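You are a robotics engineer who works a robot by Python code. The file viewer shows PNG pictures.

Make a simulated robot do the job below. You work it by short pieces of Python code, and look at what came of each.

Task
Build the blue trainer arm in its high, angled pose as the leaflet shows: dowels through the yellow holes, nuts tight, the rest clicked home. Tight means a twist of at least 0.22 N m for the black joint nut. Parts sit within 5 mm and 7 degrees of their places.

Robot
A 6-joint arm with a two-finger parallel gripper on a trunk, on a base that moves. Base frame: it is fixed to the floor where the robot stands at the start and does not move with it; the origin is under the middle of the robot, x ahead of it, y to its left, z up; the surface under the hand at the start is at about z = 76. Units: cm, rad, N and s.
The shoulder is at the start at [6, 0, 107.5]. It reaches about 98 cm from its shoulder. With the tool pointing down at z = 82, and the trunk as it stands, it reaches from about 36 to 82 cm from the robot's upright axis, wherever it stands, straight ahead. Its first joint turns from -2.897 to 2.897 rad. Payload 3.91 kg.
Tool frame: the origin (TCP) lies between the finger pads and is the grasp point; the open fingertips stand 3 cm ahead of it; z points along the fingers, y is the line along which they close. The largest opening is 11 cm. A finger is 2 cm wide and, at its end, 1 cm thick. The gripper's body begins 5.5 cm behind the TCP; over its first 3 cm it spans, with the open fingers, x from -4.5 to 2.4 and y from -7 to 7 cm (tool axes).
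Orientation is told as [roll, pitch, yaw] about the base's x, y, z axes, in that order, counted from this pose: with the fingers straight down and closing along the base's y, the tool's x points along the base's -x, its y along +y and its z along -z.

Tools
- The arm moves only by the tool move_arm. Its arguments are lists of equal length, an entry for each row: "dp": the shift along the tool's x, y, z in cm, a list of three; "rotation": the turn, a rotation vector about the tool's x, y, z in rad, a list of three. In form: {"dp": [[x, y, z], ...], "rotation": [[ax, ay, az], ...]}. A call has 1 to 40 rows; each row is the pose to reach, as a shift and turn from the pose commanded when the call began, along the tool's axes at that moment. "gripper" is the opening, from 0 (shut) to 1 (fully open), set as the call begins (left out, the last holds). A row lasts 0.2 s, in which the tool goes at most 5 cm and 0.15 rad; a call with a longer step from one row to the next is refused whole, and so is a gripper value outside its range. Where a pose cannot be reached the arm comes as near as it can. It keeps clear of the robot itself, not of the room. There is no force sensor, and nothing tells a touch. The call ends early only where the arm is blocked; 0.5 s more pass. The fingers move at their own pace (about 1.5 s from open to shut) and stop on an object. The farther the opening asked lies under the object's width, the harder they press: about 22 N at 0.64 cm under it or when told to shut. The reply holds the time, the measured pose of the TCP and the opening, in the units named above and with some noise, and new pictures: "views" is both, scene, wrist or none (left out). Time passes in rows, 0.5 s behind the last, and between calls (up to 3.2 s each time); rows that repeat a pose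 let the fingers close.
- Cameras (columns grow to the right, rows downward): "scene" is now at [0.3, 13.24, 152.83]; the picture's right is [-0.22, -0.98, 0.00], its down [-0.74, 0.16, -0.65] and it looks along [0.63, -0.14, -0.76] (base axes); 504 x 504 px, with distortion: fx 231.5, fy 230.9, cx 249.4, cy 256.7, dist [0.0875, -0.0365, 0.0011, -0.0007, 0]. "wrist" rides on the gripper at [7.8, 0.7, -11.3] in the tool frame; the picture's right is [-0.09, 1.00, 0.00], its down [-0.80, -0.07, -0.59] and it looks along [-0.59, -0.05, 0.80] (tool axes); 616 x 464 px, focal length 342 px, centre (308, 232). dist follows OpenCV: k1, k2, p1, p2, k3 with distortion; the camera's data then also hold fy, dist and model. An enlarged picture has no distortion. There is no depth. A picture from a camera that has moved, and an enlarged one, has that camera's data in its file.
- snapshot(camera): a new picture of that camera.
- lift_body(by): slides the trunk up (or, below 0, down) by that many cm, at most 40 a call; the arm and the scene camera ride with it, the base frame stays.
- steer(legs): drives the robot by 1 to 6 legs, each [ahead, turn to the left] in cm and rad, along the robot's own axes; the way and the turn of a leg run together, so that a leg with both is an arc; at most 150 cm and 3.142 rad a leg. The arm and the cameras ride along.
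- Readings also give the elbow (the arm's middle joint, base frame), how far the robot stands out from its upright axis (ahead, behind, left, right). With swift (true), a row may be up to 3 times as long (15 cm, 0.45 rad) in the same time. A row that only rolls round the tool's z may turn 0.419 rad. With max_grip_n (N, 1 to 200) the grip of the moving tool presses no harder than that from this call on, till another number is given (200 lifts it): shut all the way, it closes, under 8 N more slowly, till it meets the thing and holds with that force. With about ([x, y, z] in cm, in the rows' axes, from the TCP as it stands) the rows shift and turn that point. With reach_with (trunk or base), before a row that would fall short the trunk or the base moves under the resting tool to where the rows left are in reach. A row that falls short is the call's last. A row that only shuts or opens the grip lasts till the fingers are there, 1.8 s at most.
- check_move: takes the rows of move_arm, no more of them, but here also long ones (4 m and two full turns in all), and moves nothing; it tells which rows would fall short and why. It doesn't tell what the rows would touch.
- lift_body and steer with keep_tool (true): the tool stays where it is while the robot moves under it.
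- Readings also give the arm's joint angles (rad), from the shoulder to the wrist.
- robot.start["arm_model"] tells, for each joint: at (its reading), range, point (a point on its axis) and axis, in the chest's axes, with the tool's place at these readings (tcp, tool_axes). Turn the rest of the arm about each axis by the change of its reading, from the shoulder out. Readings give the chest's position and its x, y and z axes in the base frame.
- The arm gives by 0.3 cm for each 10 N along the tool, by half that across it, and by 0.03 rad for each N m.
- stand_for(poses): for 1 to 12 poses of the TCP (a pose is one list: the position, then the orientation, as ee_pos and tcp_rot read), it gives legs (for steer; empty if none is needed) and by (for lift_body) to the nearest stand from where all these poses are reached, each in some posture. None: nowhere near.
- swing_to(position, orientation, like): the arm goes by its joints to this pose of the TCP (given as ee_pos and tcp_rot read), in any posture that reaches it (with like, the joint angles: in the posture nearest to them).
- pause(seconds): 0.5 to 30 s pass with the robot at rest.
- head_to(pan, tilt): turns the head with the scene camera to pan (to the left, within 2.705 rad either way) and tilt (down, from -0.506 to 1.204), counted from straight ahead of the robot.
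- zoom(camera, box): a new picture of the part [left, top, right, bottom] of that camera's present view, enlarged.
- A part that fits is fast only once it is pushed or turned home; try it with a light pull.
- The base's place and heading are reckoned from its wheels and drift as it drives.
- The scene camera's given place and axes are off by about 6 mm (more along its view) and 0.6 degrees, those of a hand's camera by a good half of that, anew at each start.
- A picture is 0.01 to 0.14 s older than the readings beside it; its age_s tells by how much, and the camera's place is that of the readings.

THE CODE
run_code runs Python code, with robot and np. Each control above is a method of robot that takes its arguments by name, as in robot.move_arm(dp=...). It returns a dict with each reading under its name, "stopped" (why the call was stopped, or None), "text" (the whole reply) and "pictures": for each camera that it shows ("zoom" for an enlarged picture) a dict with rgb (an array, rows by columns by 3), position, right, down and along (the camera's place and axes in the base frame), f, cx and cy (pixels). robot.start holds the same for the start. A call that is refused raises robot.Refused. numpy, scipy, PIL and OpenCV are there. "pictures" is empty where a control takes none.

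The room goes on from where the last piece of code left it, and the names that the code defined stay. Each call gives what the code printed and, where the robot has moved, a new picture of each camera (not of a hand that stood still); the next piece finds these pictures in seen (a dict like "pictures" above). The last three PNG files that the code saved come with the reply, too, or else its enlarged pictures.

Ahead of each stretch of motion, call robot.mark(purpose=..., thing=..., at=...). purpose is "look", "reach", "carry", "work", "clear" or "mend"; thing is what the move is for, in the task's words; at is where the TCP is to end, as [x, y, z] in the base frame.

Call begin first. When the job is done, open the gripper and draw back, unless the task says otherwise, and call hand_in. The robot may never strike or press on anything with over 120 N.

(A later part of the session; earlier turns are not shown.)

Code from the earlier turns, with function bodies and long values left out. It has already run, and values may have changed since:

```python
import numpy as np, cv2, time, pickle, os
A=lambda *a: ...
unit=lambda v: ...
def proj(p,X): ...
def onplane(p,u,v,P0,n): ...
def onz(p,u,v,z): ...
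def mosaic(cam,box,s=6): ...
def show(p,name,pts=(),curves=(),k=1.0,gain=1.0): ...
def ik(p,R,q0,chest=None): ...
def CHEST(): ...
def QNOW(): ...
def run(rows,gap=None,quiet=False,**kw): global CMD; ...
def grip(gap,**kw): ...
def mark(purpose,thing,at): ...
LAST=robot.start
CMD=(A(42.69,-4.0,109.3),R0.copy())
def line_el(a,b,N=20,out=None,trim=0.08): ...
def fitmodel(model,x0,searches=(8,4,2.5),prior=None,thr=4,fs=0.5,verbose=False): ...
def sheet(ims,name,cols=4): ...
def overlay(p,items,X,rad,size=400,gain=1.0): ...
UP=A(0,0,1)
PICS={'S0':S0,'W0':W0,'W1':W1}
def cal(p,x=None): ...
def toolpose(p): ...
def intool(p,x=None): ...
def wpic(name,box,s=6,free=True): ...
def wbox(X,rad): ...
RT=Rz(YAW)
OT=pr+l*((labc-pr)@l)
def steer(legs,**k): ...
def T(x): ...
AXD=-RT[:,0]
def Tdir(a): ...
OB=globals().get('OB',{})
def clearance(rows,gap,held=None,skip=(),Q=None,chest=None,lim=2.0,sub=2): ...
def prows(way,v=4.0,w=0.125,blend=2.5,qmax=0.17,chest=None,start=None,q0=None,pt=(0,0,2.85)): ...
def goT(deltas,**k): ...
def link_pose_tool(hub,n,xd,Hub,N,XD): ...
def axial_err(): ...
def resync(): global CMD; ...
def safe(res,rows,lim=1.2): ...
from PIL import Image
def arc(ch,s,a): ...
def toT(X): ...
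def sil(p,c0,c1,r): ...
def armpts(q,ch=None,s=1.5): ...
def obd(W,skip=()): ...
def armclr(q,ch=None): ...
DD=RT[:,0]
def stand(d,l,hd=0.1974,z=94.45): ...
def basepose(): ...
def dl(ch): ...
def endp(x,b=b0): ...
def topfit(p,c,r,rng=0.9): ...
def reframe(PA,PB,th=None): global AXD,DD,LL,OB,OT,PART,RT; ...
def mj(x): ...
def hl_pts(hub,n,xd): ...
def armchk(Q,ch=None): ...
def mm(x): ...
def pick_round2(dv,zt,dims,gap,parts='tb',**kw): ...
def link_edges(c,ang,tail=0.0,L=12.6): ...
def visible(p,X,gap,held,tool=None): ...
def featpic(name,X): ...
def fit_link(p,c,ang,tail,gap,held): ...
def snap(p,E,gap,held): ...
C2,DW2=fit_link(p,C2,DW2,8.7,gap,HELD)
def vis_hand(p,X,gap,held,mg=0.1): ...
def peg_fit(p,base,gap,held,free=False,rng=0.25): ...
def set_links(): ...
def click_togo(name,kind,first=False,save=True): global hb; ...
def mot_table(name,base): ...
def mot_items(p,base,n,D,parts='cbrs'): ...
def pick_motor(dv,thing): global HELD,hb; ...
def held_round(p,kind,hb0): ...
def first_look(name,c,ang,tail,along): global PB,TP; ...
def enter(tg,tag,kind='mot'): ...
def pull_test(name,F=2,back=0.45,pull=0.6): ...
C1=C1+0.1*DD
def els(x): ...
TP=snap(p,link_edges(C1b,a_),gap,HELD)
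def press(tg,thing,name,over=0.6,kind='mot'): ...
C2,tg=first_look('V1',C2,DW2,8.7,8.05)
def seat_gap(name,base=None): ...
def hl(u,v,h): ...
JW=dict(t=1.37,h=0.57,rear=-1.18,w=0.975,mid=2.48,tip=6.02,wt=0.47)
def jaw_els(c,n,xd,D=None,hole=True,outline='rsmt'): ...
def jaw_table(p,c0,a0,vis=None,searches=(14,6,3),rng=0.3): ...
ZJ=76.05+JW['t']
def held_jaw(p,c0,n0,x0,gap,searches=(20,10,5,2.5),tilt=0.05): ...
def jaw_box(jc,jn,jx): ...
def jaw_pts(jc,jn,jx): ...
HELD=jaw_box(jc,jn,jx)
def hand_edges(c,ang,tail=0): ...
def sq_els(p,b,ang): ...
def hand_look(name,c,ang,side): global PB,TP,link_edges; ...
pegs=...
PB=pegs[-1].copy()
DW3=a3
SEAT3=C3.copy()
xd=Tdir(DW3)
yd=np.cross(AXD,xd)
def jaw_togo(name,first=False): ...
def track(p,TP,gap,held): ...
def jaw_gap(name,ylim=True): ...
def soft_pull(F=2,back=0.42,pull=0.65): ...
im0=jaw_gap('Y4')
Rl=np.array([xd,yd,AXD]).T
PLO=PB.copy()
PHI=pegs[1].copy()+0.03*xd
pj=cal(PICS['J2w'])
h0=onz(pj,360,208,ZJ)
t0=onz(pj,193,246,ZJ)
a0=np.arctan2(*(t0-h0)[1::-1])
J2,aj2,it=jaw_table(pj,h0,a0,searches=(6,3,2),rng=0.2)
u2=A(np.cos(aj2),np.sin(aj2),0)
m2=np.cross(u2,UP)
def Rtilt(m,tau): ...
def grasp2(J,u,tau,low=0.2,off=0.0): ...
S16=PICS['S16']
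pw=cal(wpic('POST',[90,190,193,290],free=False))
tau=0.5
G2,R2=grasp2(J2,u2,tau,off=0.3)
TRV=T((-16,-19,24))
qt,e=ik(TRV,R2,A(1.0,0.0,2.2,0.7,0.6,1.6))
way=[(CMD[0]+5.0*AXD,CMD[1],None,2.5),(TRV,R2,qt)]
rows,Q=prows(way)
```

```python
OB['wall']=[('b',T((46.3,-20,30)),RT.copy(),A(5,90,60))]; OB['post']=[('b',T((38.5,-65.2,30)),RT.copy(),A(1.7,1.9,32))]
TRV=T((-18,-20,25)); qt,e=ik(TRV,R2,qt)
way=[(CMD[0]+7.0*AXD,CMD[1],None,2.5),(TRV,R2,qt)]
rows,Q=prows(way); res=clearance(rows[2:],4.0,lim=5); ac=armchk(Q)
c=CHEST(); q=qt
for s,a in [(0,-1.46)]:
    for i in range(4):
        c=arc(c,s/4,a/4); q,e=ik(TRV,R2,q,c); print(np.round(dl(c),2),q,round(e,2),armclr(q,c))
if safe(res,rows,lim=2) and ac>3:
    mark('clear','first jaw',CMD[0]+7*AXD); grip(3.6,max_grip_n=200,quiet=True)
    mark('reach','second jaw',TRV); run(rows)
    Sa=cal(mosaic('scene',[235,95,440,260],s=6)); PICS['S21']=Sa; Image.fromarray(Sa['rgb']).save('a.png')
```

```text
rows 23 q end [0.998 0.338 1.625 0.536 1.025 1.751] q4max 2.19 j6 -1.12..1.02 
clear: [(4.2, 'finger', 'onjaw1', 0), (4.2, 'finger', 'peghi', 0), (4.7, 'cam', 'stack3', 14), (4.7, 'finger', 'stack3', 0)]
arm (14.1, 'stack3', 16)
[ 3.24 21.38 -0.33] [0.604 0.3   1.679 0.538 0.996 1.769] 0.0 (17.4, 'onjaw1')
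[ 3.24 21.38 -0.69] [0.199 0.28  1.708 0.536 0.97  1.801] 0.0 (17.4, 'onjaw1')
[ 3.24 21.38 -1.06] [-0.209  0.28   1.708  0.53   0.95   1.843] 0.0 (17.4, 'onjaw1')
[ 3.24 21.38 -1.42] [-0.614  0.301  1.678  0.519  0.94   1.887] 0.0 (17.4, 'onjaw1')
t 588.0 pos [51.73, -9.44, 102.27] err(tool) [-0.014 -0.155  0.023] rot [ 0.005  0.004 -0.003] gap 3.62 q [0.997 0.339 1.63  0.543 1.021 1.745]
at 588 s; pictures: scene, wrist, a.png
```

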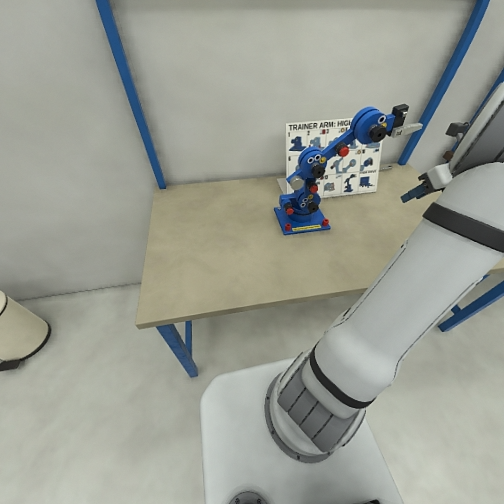

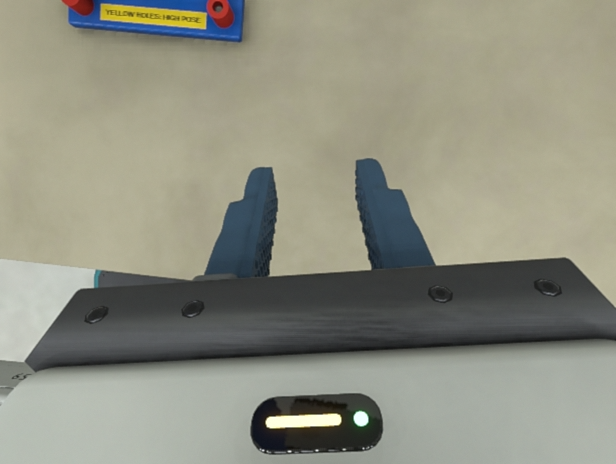

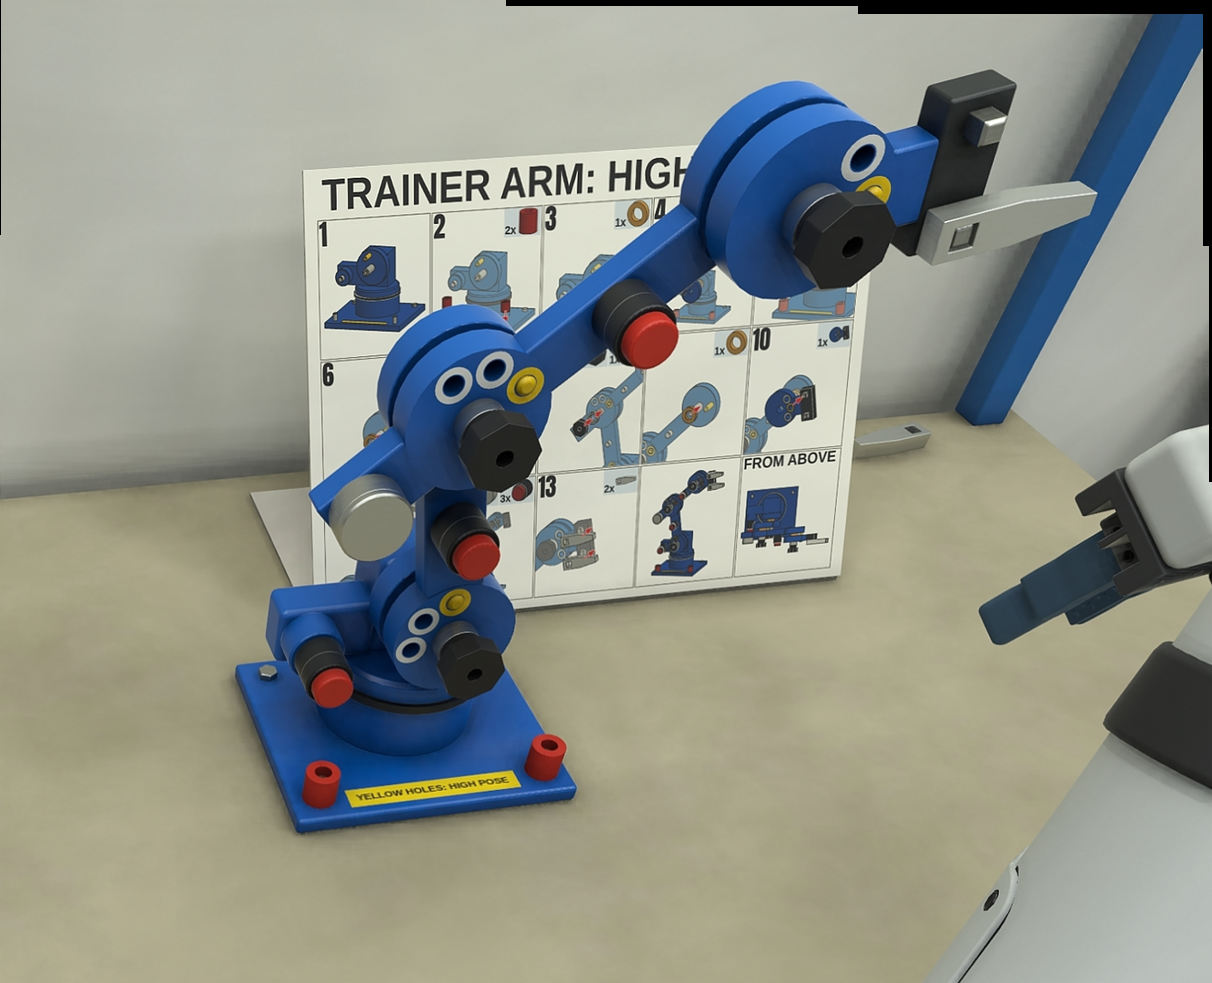

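```python
r=steer([[0.0,-1.47]],keep_tool=True); print(dl(CHEST()),r['stopped'])
```

```text
t 600.7 pos [50.5, -11.97, 102.19] err(tool) [-1.879  1.738 -0.904] rot [-0.022 -0.001  0.035] gap 3.62 q [-0.559  0.251  1.751  0.534  0.944  1.817] 
[2.76, 22.82, -1.268]
(np.float64(6.905347663274272), np.float64(21.52253641300933), np.float64(-1.4666536674281552)) None
at 601 s; pictures: scene, wrist
```

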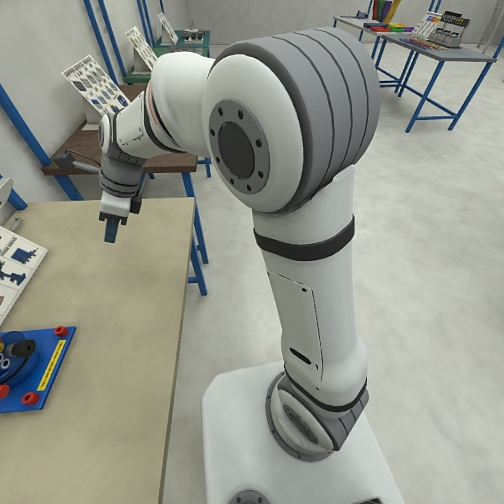

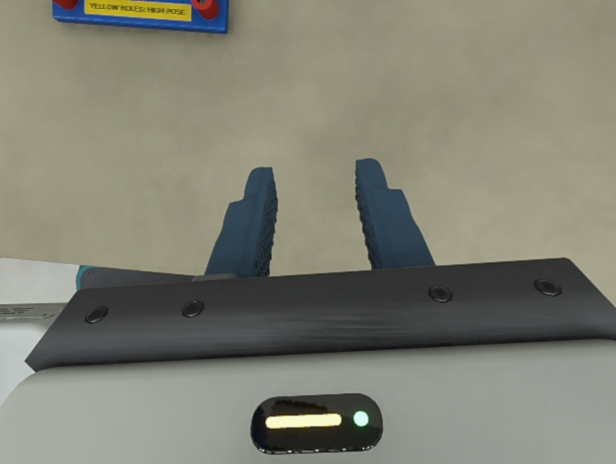

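```python
def edge_fit(p,a,b,z=76.05):
    """table's top front edge from two rough pixels"""
    A0,B0=onz(p,*a,z),onz(p,*b,z); n=np.cross(unit(B0-A0),UP)
    m=lambda x:[(p,line_el(A0+x[0]*n,B0+x[1]*n,N=60))]
    x,inf=fitmodel(m,[0,0],(4,2.5)); A1,B1=A0+x[0]*n,B0+x[1]*n; n=np.cross(unit(B1-A1),UP); cp,cR=CHEST()
    if (A1-cp)@n<0: n=-n
    h=np.arctan2(cR[1,0],cR[0,0]); print('edge dist %.2f'%((A1-cp)@n),'normal %.4f'%np.arctan2(n[1],n[0]),'rel heading %.4f'%(h-np.arctan2(n[1],n[0])),inf['rms'],inf['inl']); return A1,n,m(x)
Sb=cal(mosaic('scene',[0,180,260,504],s=3)); PICS['S22']=Sb; Image.fromarray(Sb['rgb']).save('a.png')
resync()
```

```text
resync [-1.266 -2.278 -0.041] [ -2.927   1.874 -42.048]
at 601 s; pictures: a.png
```

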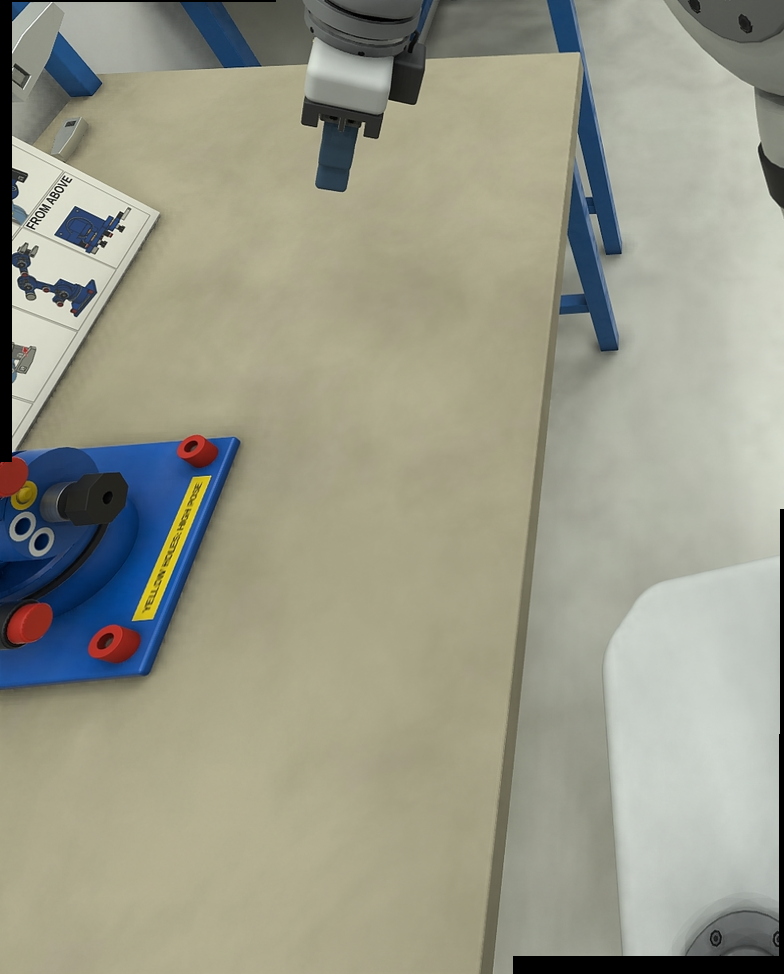

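```python
E0,nE,it=edge_fit(Sb,(579,60),(482,950))
cp,cR=CHEST(); tE=np.cross(UP,nE)
def dE(X): return A((X-E0)@nE,(X-cp)@tE).round(1)
print('leg',dE(onz(Sb,619,350,0)),dE(onz(Sb,600,351,0)),'corner',dE(onz(Sb,580,53,76.05)),'reds',dE(onz(Sb,193,446,79.43)),dE(onz(Sb,107,640,79.43)),'jaw2 hole',dE(onz(Sb,71,123,ZJ)))
print('reds world',onz(Sb,193,446,79.43),onz(Sb,107,640,79.43),T((0,-7.6,2.13)),T((0,7.6,2.13)))
h=np.arctan2(cR[1,0],cR[0,0])-np.arctan2(nE[1],nE[0]); dist=(E0-cp)@nE
for s in (40,45,48): print(s,'dist',dist-s*np.cos(h),'along',s*np.sin(h))
```

```text
edge dist 29.99 normal 0.1815 rel heading -1.4508 0.19 1.0
leg [  4.  -85.1] [  8.3 -85.2] corner [  0.  -90.5] reds [ 29.5 -29.1] [ 29.5 -13.9] jaw2 hole [ 65.9 -78.3]
reds world [66.197  4.537 79.43 ] [63.484 19.519 79.43 ] [66.937  6.174 79.427] [63.889 21.065 79.427]
40 dist 25.195976561527853 along -39.7122098038507
45 dist 24.597274939070132 along -44.67623602933203
48 dist 24.238053965595498 along -47.65465176462084
at 601 s; pictures: none, as the robot has not moved
```

```python
c=CHEST(); q=QNOW(); off=c[1].T@(CMD[0]-c[0]); Rr=c[1].T@CMD[1]; rows=[]
for i in range(1,13):
    cc=arc(c,48*i/12,-0.24*i/12); rows.append((cc[0]+cc[1]@off,cc[1]@Rr))
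print('end dist',(E0-cc[0])@nE,'hand',dE(rows[-1][0]))
sh=T((0,0,0))-A(64.84,12.03,OT[2])   # frame drift, for the check only
res=clearance([(p_+sh,R_) for p_,R_ in rows],3.6,lim=8)
mark('reach','second jaw',rows[-1][0]); r=steer([[48.0,-0.24]]); print(dl(CHEST()),r['stopped'])
Sb=cal(mosaic('scene',[0,180,260,504],s=3)); PICS['S23']=Sb; Image.fromarray(Sb['rgb']).save('a.png')
```

```text
end dist 29.98423339741135 hand [ -0.2 -98.9]
clear: all > 8
t 604.1 pos [48.86, -69.72, 102.28] err(tool) [-0.144  0.16  -0.104] rot [-0.001 -0.     0.   ] gap 3.62 q [-0.559  0.253  1.751  0.534  0.944  1.817] 
 base [10.97, -24.05, -1.523] chest [11.22, -24.15, 94.59]
(np.float64(6.150253149011042), np.float64(-25.90917378464778), np.float64(-1.722882022867024)) None
at 604 s; pictures: scene, wrist, a.png
```

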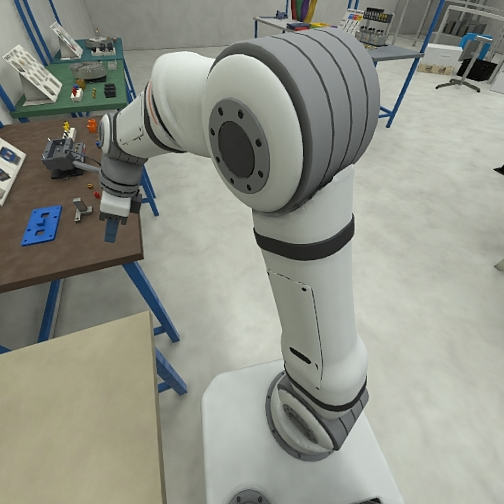

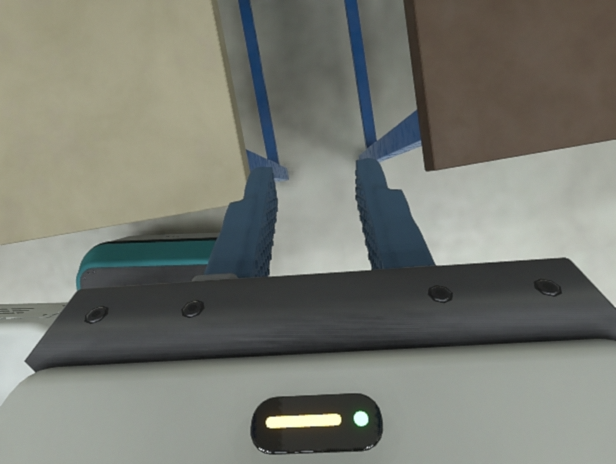

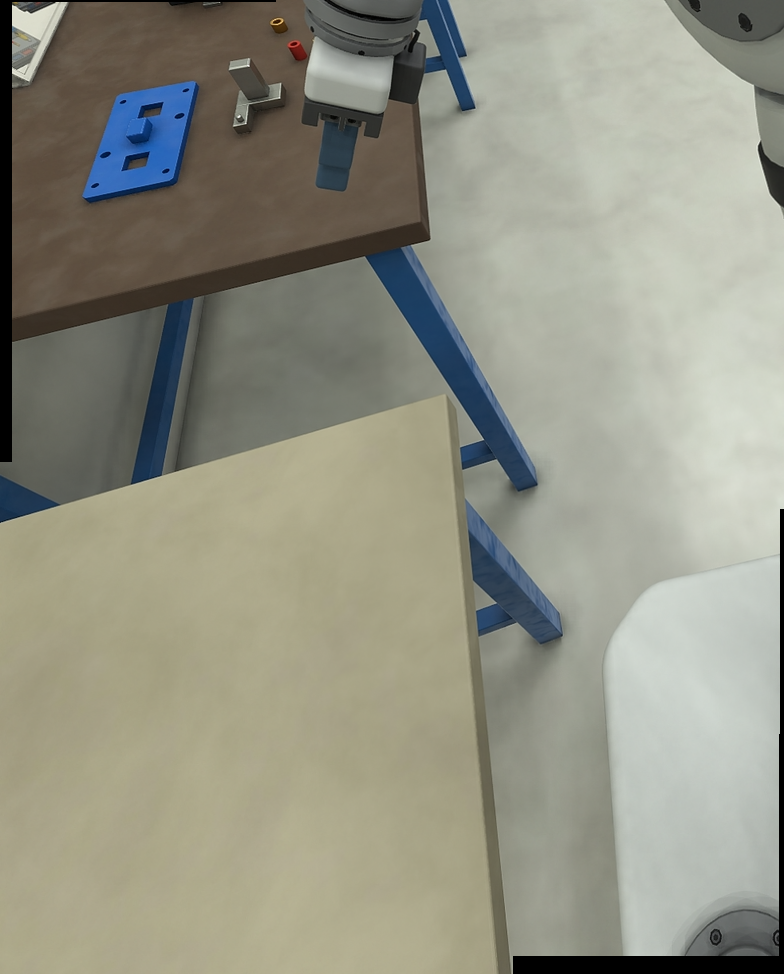

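```python
E0,nE,it=edge_fit(Sb,(448,400),(497,950)); cp,cR=CHEST(); tE=np.cross(UP,nE)
print('leg',dE(onz(Sb,563,637,0)),'corner',dE(onz(Sb,447,395,76.05)))
h=np.arctan2(cR[1,0],cR[0,0])-np.arctan2(nE[1],nE[0]); dist=(E0-cp)@nE
if dist>28.8:
    mark('reach','second jaw',LAST['ee_pos']); r=steer([[0.0,float(-h*0.985)]],keep_tool=True); print(dl(CHEST()),r['stopped']); resync()
    Sb=cal(mosaic('scene',[20,60,400,400],s=3)); PICS['S24']=Sb; Image.fromarray(Sb['rgb']).save('a.png')
```

```text
edge dist 29.52 normal 0.1801 rel heading -1.7056 0.19 1.0
leg [  4.1 -37.5] corner [ -0.1 -43. ]
t 618.2 pos [49.35, -69.13, 102.31] err(tool) [ 0.342 -0.388  0.125] rot [-0.     0.004 -0.013] gap 3.62 q [1.258 0.25  1.756 0.553 1.005 1.677] 
[11.45, -27.55, 0.157]
(np.float64(5.89430853054747), np.float64(-29.2047757558026), np.float64(-0.03984673755709903)) None
resync [0.382 0.52  0.02 ] [-4.882 -2.704  9.984]
at 618 s; pictures: scene, wrist, a.png
```

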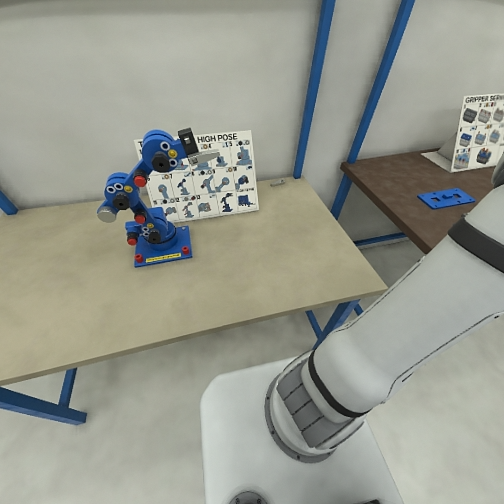

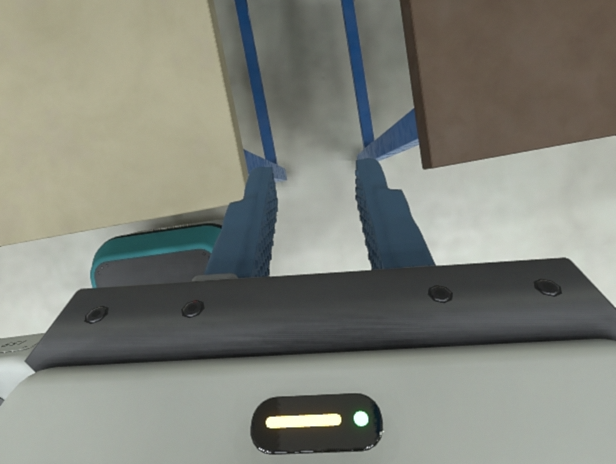

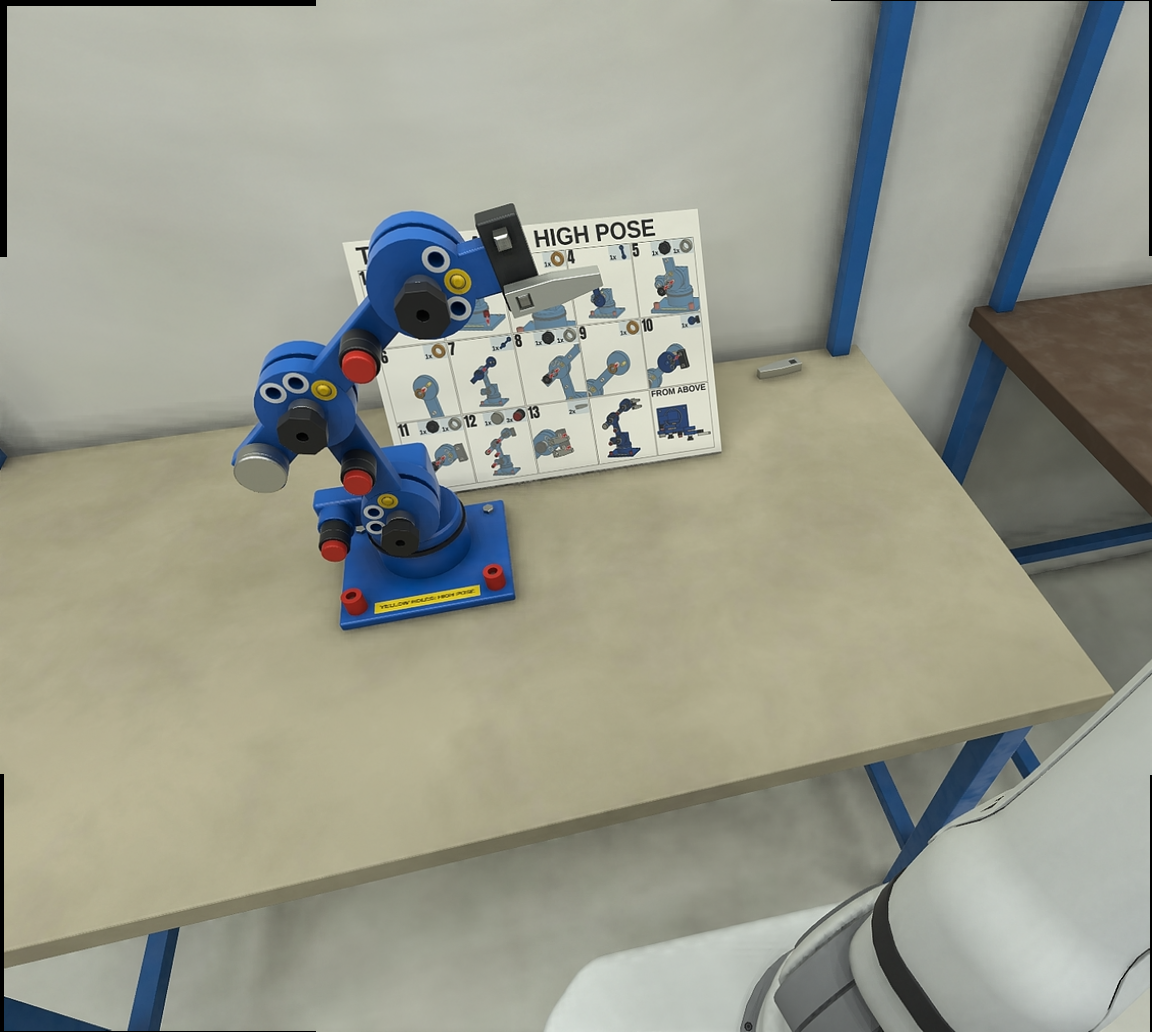

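```python
E0,nE,it=edge_fit(Sb,(20,948),(1095,694)); cp,cR=CHEST(); tE=np.cross(UP,nE)
print('corner',dE(onz(Sb,1113,690,76.05)),'jaw2',dE(onz(Sb,794,361,ZJ)),'reds',dE(onz(Sb,492,571,79.43)))
print('leg top',[dE(onplane(Sb,u,v,E0+4.1*nE,nE)) for u,v in [(968,742),(1030,727)]])
pw=cal(wpic('BASE',[70,130,300,300],s=3,free=False)); show(pw,'a.png')
for zz in (15,25,35): print(zz,[(cR.T@(onz(pw,*uv,zz)-cp))[:2].round(1).tolist() for uv in [(75,420),(95,345),(150,315),(440,292)]])
```

```text
edge dist 29.81 normal 0.1955 rel heading -0.0379 0.17 1.0
corner [  0.4 -39.9] jaw2 [ 65.9 -27.5] reds [29.8 21.4]
leg top [array([  4.1, -29.3]), array([  4.1, -37.5])]
BASE tool-cmd [ 0.041 -0.099  0.059] [ 0.365 -1.531  1.634]
15 [[15.7, 25.2], [23.1, 21.3], [25.4, 15.0], [23.6, -14.8]]
25 [[17.4, 18.0], [24.0, 14.5], [26.1, 8.8], [24.5, -18.1]]
35 [[19.0, 10.8], [24.9, 7.7], [26.7, 2.6], [25.3, -21.3]]
at 618 s; pictures: a.png
```

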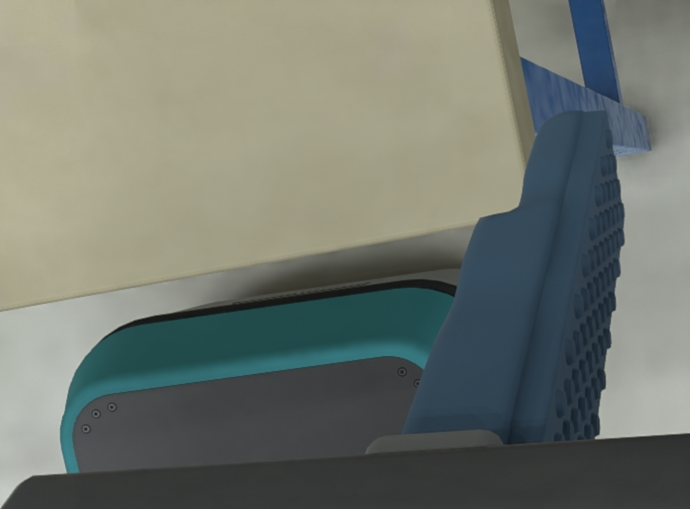

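```python
mark('reach','second jaw',CMD[0]+CHEST()[1]@A(9,0,0)); r=steer([[9.0,0.0]]); print(r['stopped']); resync()
Sc=cal(mosaic('scene',[70,115,320,300],s=6)); PICS['S25']=Sc; Image.fromarray(Sc['rgb']).save('a.png'); print(Sc['rgb'].shape,(E0-CHEST()[0])@nE)
```

```text
t 619.8 pos [58.85, -67.11, 102.29] err(tool) [-0.034  0.13   0.008] rot [-0.     0.002  0.   ] gap 3.62 q [1.258 0.25  1.756 0.552 1.005 1.677] 
 base [20.95, -25.68, 0.166] chest [20.72, -25.72, 94.55]
None
resync [ 0.006 -0.085  0.039] [ 0.646 -1.375 -1.41 ]
(1127, 1510, 3) 20.55716826072325
at 620 s; pictures: scene, wrist, a.png
```

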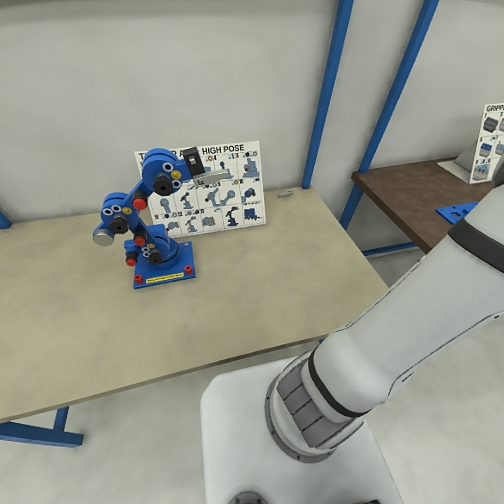

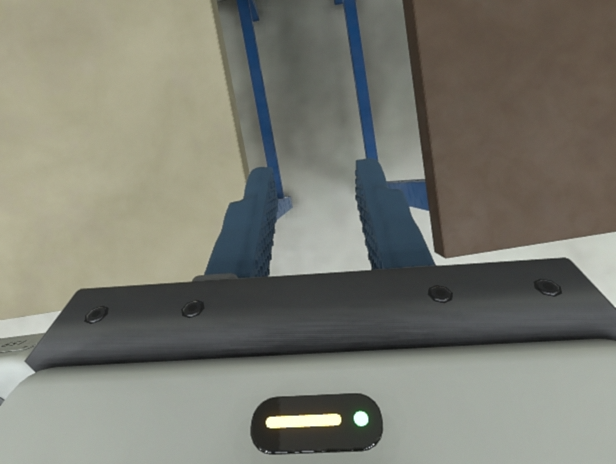

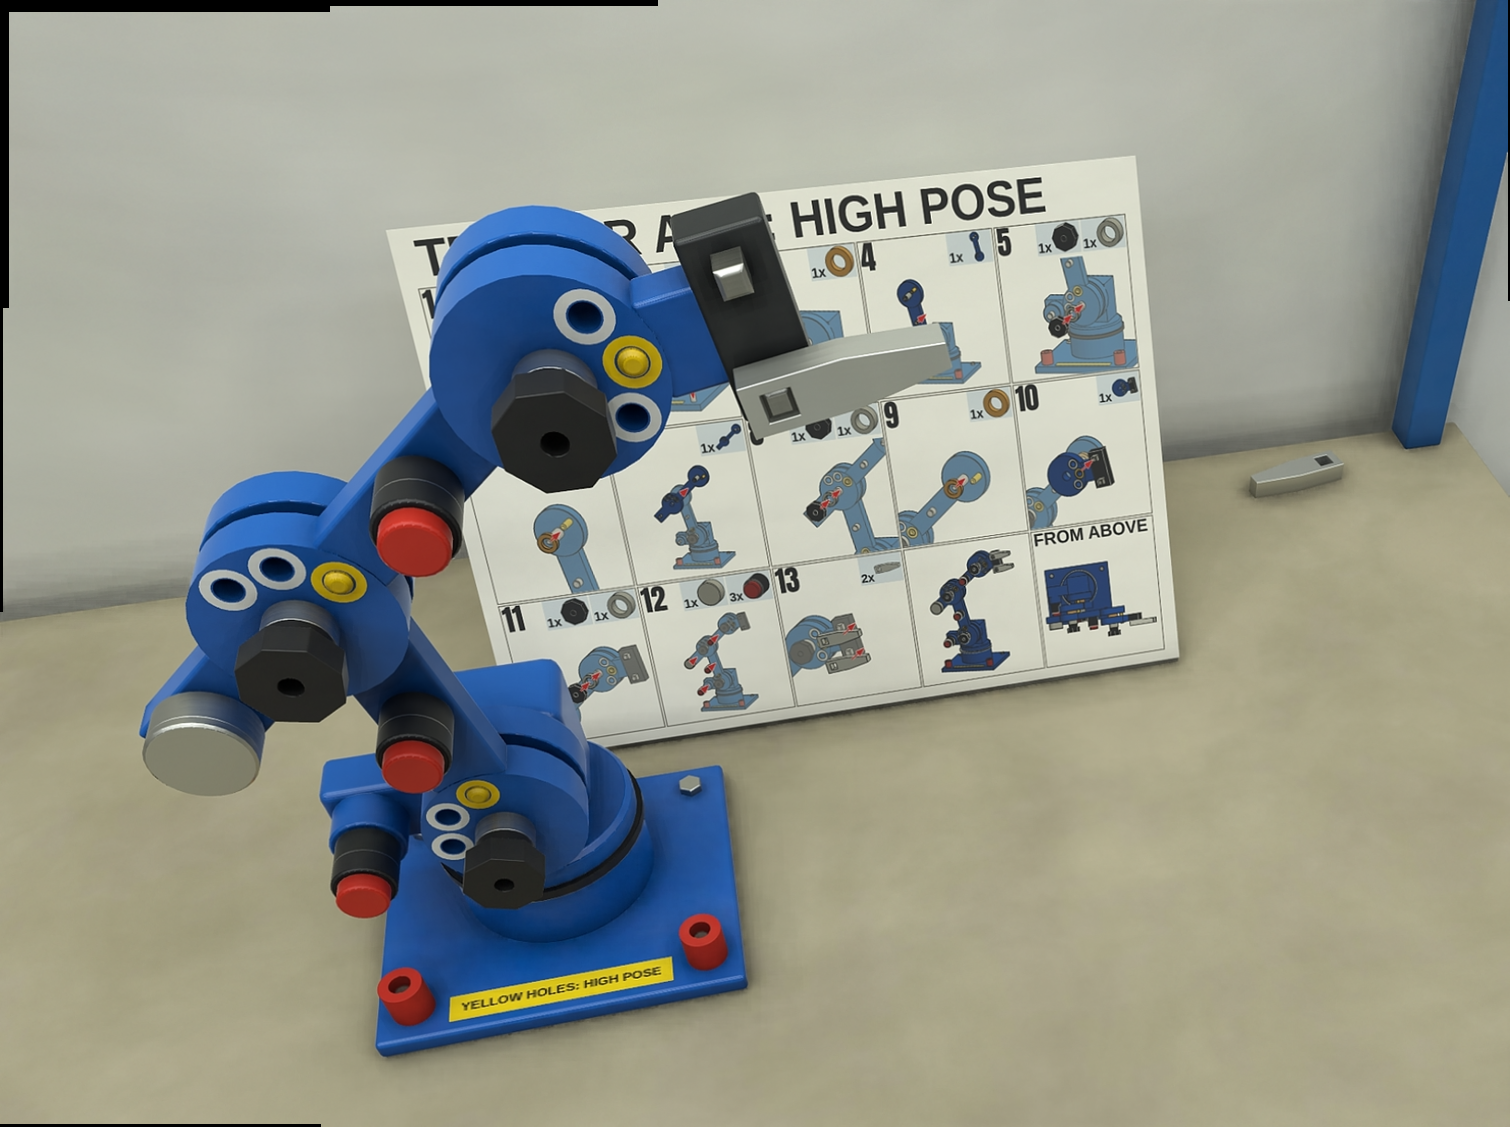

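```python
S21=PICS['S21']; PA=[];PBn=[]
for (a,b) in [((547,745),(701,930)),((322,771),(402,985))]:
    c0=topfit(S21,onz(S21,*a,79.43),1.05); c1=topfit(Sc,onz(Sc,*b,79.43),1.05); print(toT(c0[1]),c1[1],c0[2:],c1[2:]); PA.append(c0[1]); PBn.append(c1[1])
PA.append(onz(S21,841,577,76.1)); PBn.append(onz(Sc,1179,658,76.1))
h0=onz(Sc,1323,460,ZJ); t0=onz(Sc,1254,479,ZJ); J2n,aj2n,it=jaw_table(Sc,h0,np.arctan2(*(t0-h0)[1::-1]),searches=(5,3,2),rng=0.2)
J2o,aj2o,_=jaw_table(S21,onz(S21,912,430,ZJ),aj2,vis=(proj(S21,jaw_els(J2,UP,u2)[0])[:,0]>862),searches=(5,3,2),rng=0.2)
PA.append(J2o); PBn.append(J2n)
Tsave={k_:toT(v) for k_,v in dict(C1=C1,C2=C2,SEAT3=SEAT3,PLO=PLO,PHI=PHI).items()}
F=reframe(PA,PBn); print([ (F(a)-b)[:2] for a,b in zip(PA,PBn)])
C1,C2,SEAT3,PLO,PHI=[T(Tsave[k_]) for k_ in ('C1','C2','SEAT3','PLO','PHI')]; xd=Tdir(DW3); yd=np.cross(AXD,xd)
print('stand heading',np.arctan2(DD[1],DD[0]),'jaw T',toT(J2n),aj2n)
J2=J2n; aj2=aj2n; u2=A(np.cos(aj2),np.sin(aj2),0); m2=np.cross(u2,UP)
E=hand_edges(SEAT3,DW3); E1=link_edges(C2,DW2,8.7)
show(Sc,'a.png',curves=[E[0],E1[0][E1[3]],sq_els(Sc,PHI,DW3)[0],it[0][1][0]],k=0.9)
for tau in (0.4,0.45,0.5,0.55):
    G2,R2=grasp2(J2,u2,tau,off=0.3); q,e=ik(G2,R2,A(0.3,1.3,0.5,0.3,0.8,2.4)); qh,eh=ik(G2+4*UP,R2,q); print(tau,q,round(e,2),qh[2],armclr(q)); clearance([(G2,R2)],9.6,skip=('table',),lim=5)
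```

```text
[ 0.03  -7.582  2.133] [65.858  5.095 79.43 ] (0.33, 0.96) (0.45, 0.9)
[0.009 7.595 2.133] [62.946 20.048 79.43 ] (0.46, 0.86) (0.45, 0.74)
jaw [110.671 -35.509  77.42 ] 1.9421705100634625 0.51 0.95
jaw [112.108 -34.06   77.42 ] 1.9618291909896526 0.45 0.96
turn -0.0078 shift at stand [-1.049 -0.976  0.   ]
[array([-0.003,  0.114]), array([-0.038,  0.049]), array([ 0.025, -0.274]), array([0.016, 0.111])]
stand heading 0.19407200840943933 jaw T [ 36.151 -56.179   0.123] 1.9421705100634625
0.4 [0.32  1.262 0.542 0.234 0.999 2.524] 0.0 0.49420327758928534 (8.0, 'post')
clear: [(-0.5, 'cam', 'wall', 0), (2.9, 'finger', 'post', 0), (3.1, 'finger', 'wall', 0), (3.2, 'body', 'post', 0), (4.8, 'body', 'wall', 0)]
0.45 [0.327 1.208 0.665 0.287 0.894 2.472] 0.0 0.6330772804398389 (9.0, 'post')
clear: [(0.3, 'cam', 'wall', 0), (2.9, 'finger', 'post', 0), (3.1, 'finger', 'wall', 0), (3.3, 'body', 'post', 0)]
0.5 [0.334 1.169 0.76  0.348 0.805 2.412] 0.0 0.7358260683844015 (9.3, 'leaflet')
clear: [(1.1, 'cam', 'wall', 0), (2.9, 'finger', 'post', 0), (3.2, 'finger', 'wall', 0), (3.3, 'body', 'post', 0)]
0.55 [0.342 1.138 0.839 0.421 0.727 2.341] 0.0 0.8202555249113187 (9.5, 'leaflet')
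clear: [(2.0, 'cam', 'wall', 0), (2.9, 'finger', 'post', 0), (3.2, 'finger', 'wall', 0), (3.4, 'body', 'post', 0)]
at 620 s; pictures: a.png
```

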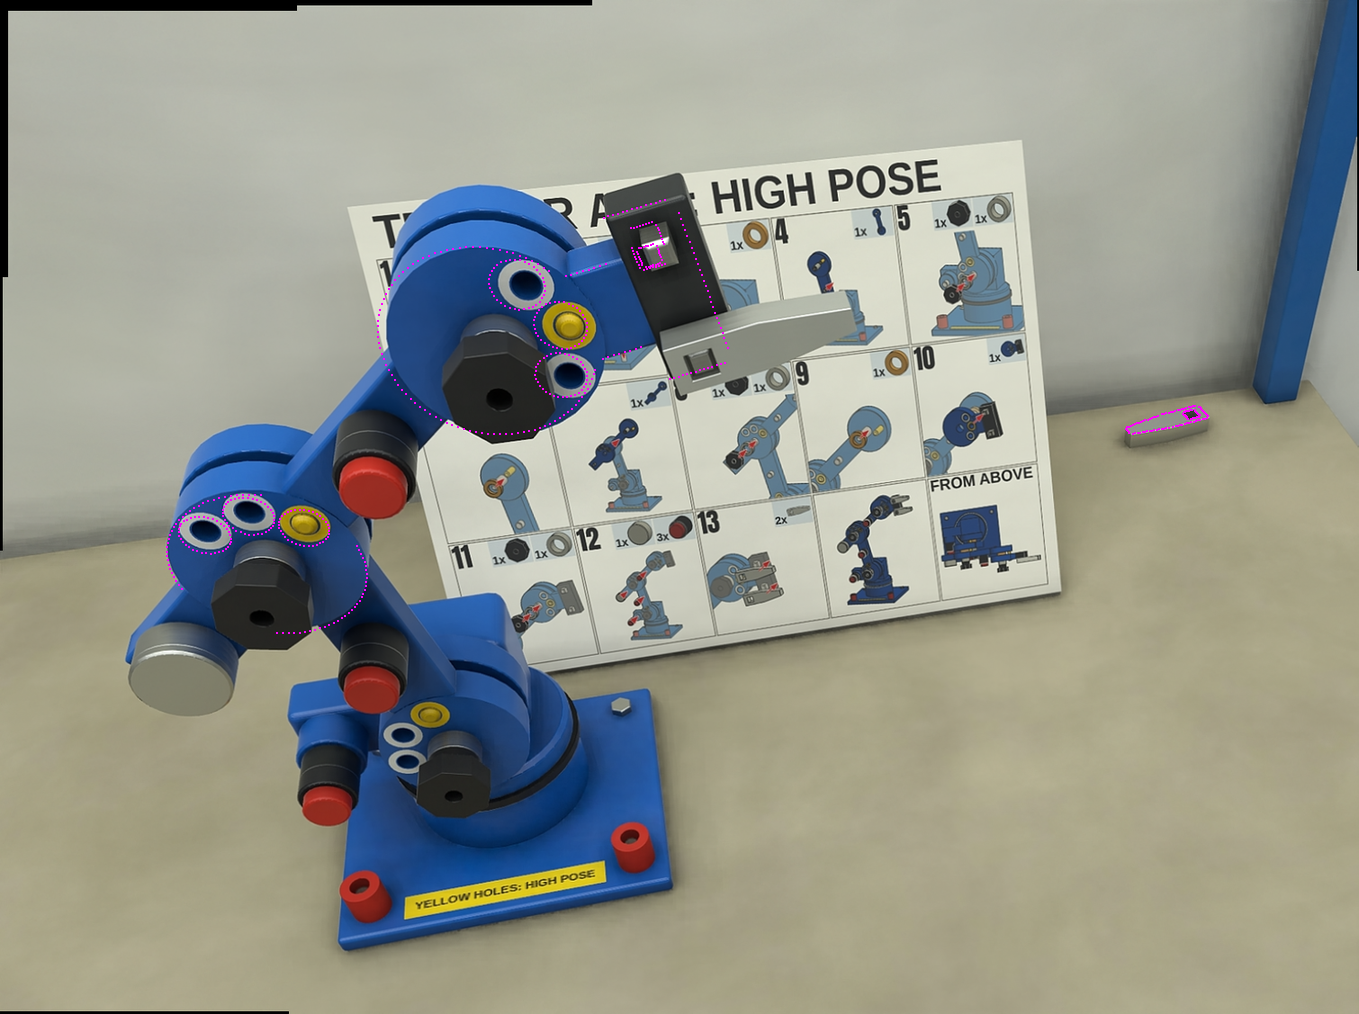

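```python
Sd=cal(mosaic('scene',[330,215,414,299],s=6)); show(Sd,'a.png',k=1.5)
print('back edge',[toT(onz(Sc,u,v,76.05)) for u,v in [(1170,461),(1385,433),(5,622),(170,597)]],'post',toT(onz(Sc,1408,448,76.05)),toT(onz(Sc,1393,431,76.05)))
for dep in (41,42,43,44):
    print(dep,(proj(Sd,np.array([T((dep,l,-77.3)) for l in (-80,-95)]))*1.5).round())
```

```text
back edge [array([ 40.771, -45.485,  -1.247]), array([ 40.59 , -63.069,  -1.247]), array([40.566, 36.951, -1.247]), array([40.846, 26.513, -1.247])] post [ 38.231 -64.049  -1.247] [ 40.709 -63.79   -1.247]
41 [[-219.  528.]
 [ -51.  494.]]
42 [[-223.  518.]
 [ -56.  485.]]
43 [[-228.  509.]
 [ -61.  476.]]
44 [[-232.  500.]
 [ -66.  467.]]
at 620 s; pictures: a.png
```

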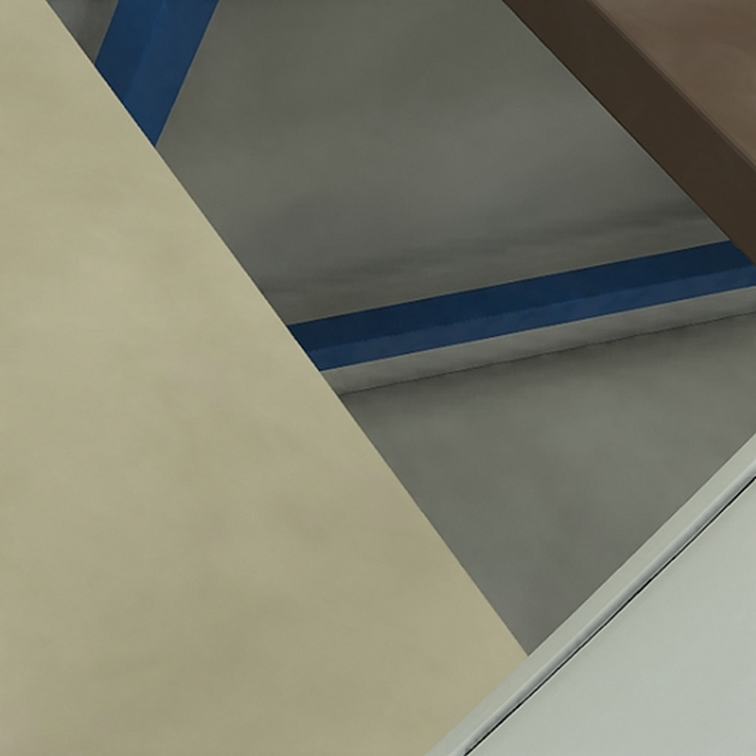

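```python
print([toT(onz(Sd,u/1.5,v/1.5,0)) for u,v in [(342,395),(750,313)]])
OB['wall']=[('b',T((47.2,-20,30)),RT.copy(),A(5,90,60))]; OB['post']=[('b',T((39.5,-65.6,30)),RT.copy(),A(1.5,1.9,32))]
tau=0.54; G2,R2=grasp2(J2,u2,tau,off=0.3)
Hv=G2+4.2*UP-1.0*m2; qh,e=ik(Hv,R2,A(0.34,1.1,0.85,0.4,0.75,2.35)); print(qh,e)
way=[(Hv-9*m2+4*UP,R2,qh),(Hv,R2,qh,2.5)]
rows,Q=prows(way); res=clearance(rows,9.8,lim=5); ac=armchk(Q); print(safe(res,rows))
print(np.array([toT(p+2.85*R[:,2]) for p,R in rows]).round(1).tolist())
```

```text
[array([  43.15 , -132.974,  -77.297]), array([  43.318, -174.154,  -77.297])]
[0.347 1.062 0.873 0.396 0.775 2.366] 1.7687529267804695e-14
rows 20 q end [0.347 1.062 0.873 0.396 0.775 2.366] q4max 1.77 j6 0.69..1.00 
clear: [(3.7, 'cam', 'wall', 19), (3.7, 'finger', 'post', 19), (4.5, 'finger', 'table', 19), (4.9, 'body', 'post', 19)]
arm (9.8, 'leaflet', 19)
True
[[-18.6, -76.9, 22.3], [-16.6, -76.0, 21.7], [-13.5, -74.5, 20.7], [-10.1, -72.9, 19.6], [-6.7, -71.2, 18.5], [-3.3, -69.6, 17.4], [0.1, -68.0, 16.3], [3.5, -66.4, 15.2], [6.9, -64.8, 14.1], [10.3, -63.1, 13.0], [13.7, -61.5, 11.9], [17.1, -59.9, 10.8], [20.5, -58.3, 9.7], [23.9, -56.7, 8.6], [26.8, -55.6, 7.5], [29.2, -55.0, 6.5], [31.4, -54.6, 5.5], [33.4, -54.2, 4.6], [34.7, -54.0, 4.0], [35.2, -53.9, 3.8]]
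at 620 s; pictures: scene, wrist
```

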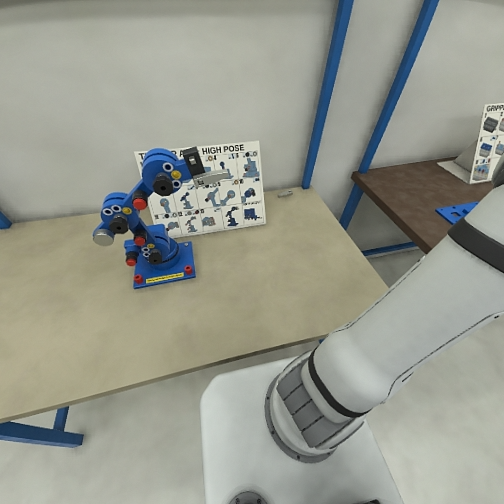

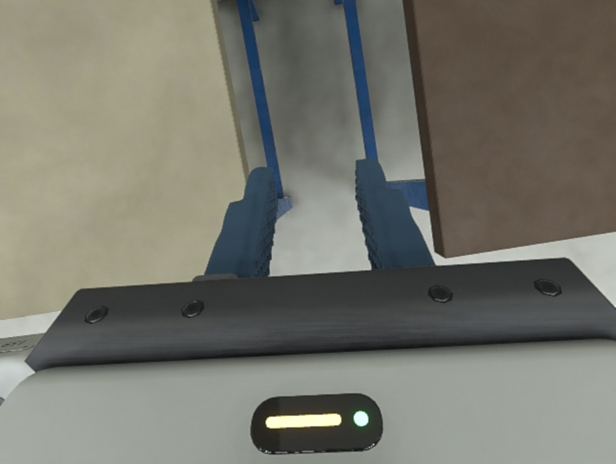

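```python
mark('reach','second jaw',Hv); run(rows,gap=9.4)
p=cal(wpic('Z0',wbox(np.array([J2-1.2*u2,J2+6*u2]),1.8),free=False))
vis=visible(p,jaw_els(J2,UP,u2)[0],9.4,[])
J2w,aj2w,it=jaw_table(p,J2,aj2,vis,searches=(20,10,5,2.5),rng=0.5); show(p,'a.png',curves=[it[0][1][0]]); print(J2w-J2,aj2w-aj2)
def mz(x):
    E=jaw_els(J2w+x[:3],UP,A(np.cos(aj2w+x[3]),np.sin(aj2w+x[3]),0)); return [(p,(E[0][vis],E[1][vis],E[2][vis]))]
x,inf=fitmodel(mz,[0,0,0,0],(5,3)); print('free z',x,inf['rms'],inf['inl'],inf['sd'])
```

```text
t 624.8 pos [108.08, -34.13, 83.34] err(tool) [-0.041  0.194  0.176] rot [-0.    -0.001 -0.001] gap 9.39 q [0.349 1.068 0.866 0.396 0.777 2.361] 
Z0 tool-cmd [-0.027  0.009  0.191] [ 1.812 -2.427 -0.139]
jaw [110.279 -35.233  77.42 ] 1.9479491447905029 0.37 0.7
[-0.393  0.277  0.   ] 0.0057786347270403216
free z [-0.001  0.003  0.033  0.   ] 0.41 0.71 [0.002 0.003 0.021 0.001]
at 625 s; pictures: scene, wrist, a.png
```

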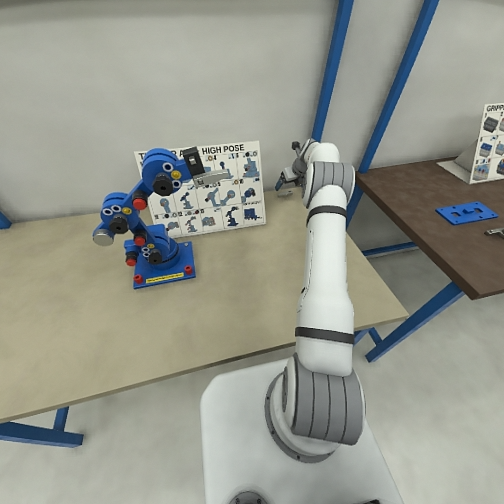

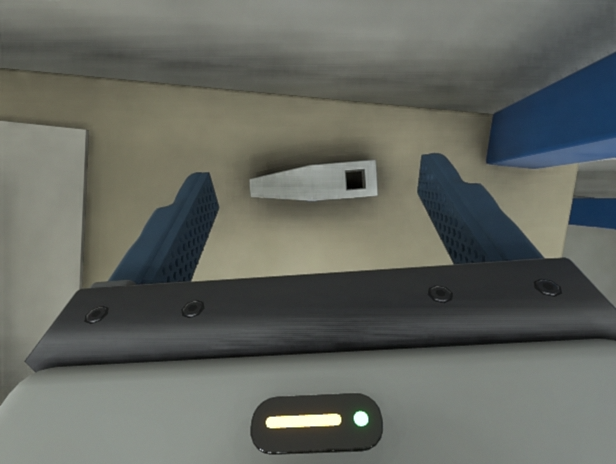

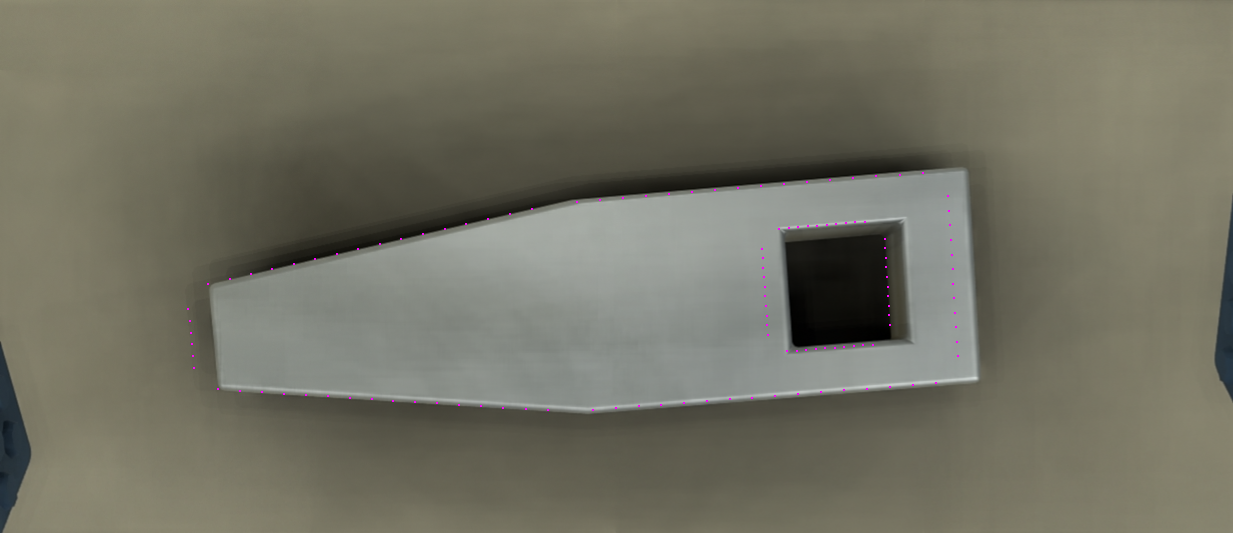

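```python
u2=A(np.cos(aj2w),np.sin(aj2w),0)
J2w,aj2w,it=jaw_table(p,J2w-0.18*u2,aj2w,vis,searches=(6,3,2),rng=0.0)
x,inf=fitmodel(mz,[0,0,0,0],(4,2)); print('free z',x,inf['rms'],inf['inl'],inf['sd'])
show(p,'a.png',curves=[mz(x)[0][1][0]])
u2=A(np.cos(aj2w),np.sin(aj2w),0); m2=np.cross(u2,UP); tp,tR=toolpose(p)
# finger outline check: project tip corners
pf=cal(wpic('Z0f',[170,140,273,260],free=False)); pt=intool(pf); g=LAST['finger_gap']/2
out=np.array([A(x_,-g,z_) for x_ in (-1,1) for z_ in np.linspace(0,2.97,20)]+[A(x_,-g,2.97) for x_ in np.linspace(-1,1,20)])
show(pt,'b.png',curves=[out],gain=2.0)
G2,R2=grasp2(J2w+x[:3],u2,tau,low=0.22+x[2],off=0.25); print(G2,R2.T@(J2w-G2),R2.T@(J2w-0.685*UP-G2),'post',toT(onz(cal(dict(seen['wrist'],cam='wrist')),487,162,76.05)))
```

```text
jaw [110.34  -35.401  77.42 ] 1.9414482529174009 0.71 0.63
free z [0.001 0.025 0.216 0.007] 0.41 0.72 [0.003 0.003 0.019 0.001]
Z0f tool-cmd [-0.027  0.009  0.191] [ 1.812 -2.427 -0.139]
[108.607 -33.453  79.547] [-0.314  2.443  2.292] [-0.666  2.443  2.88 ] post [ 37.728 -63.651  -1.247]
at 625 s; pictures: a.png, b.png
```

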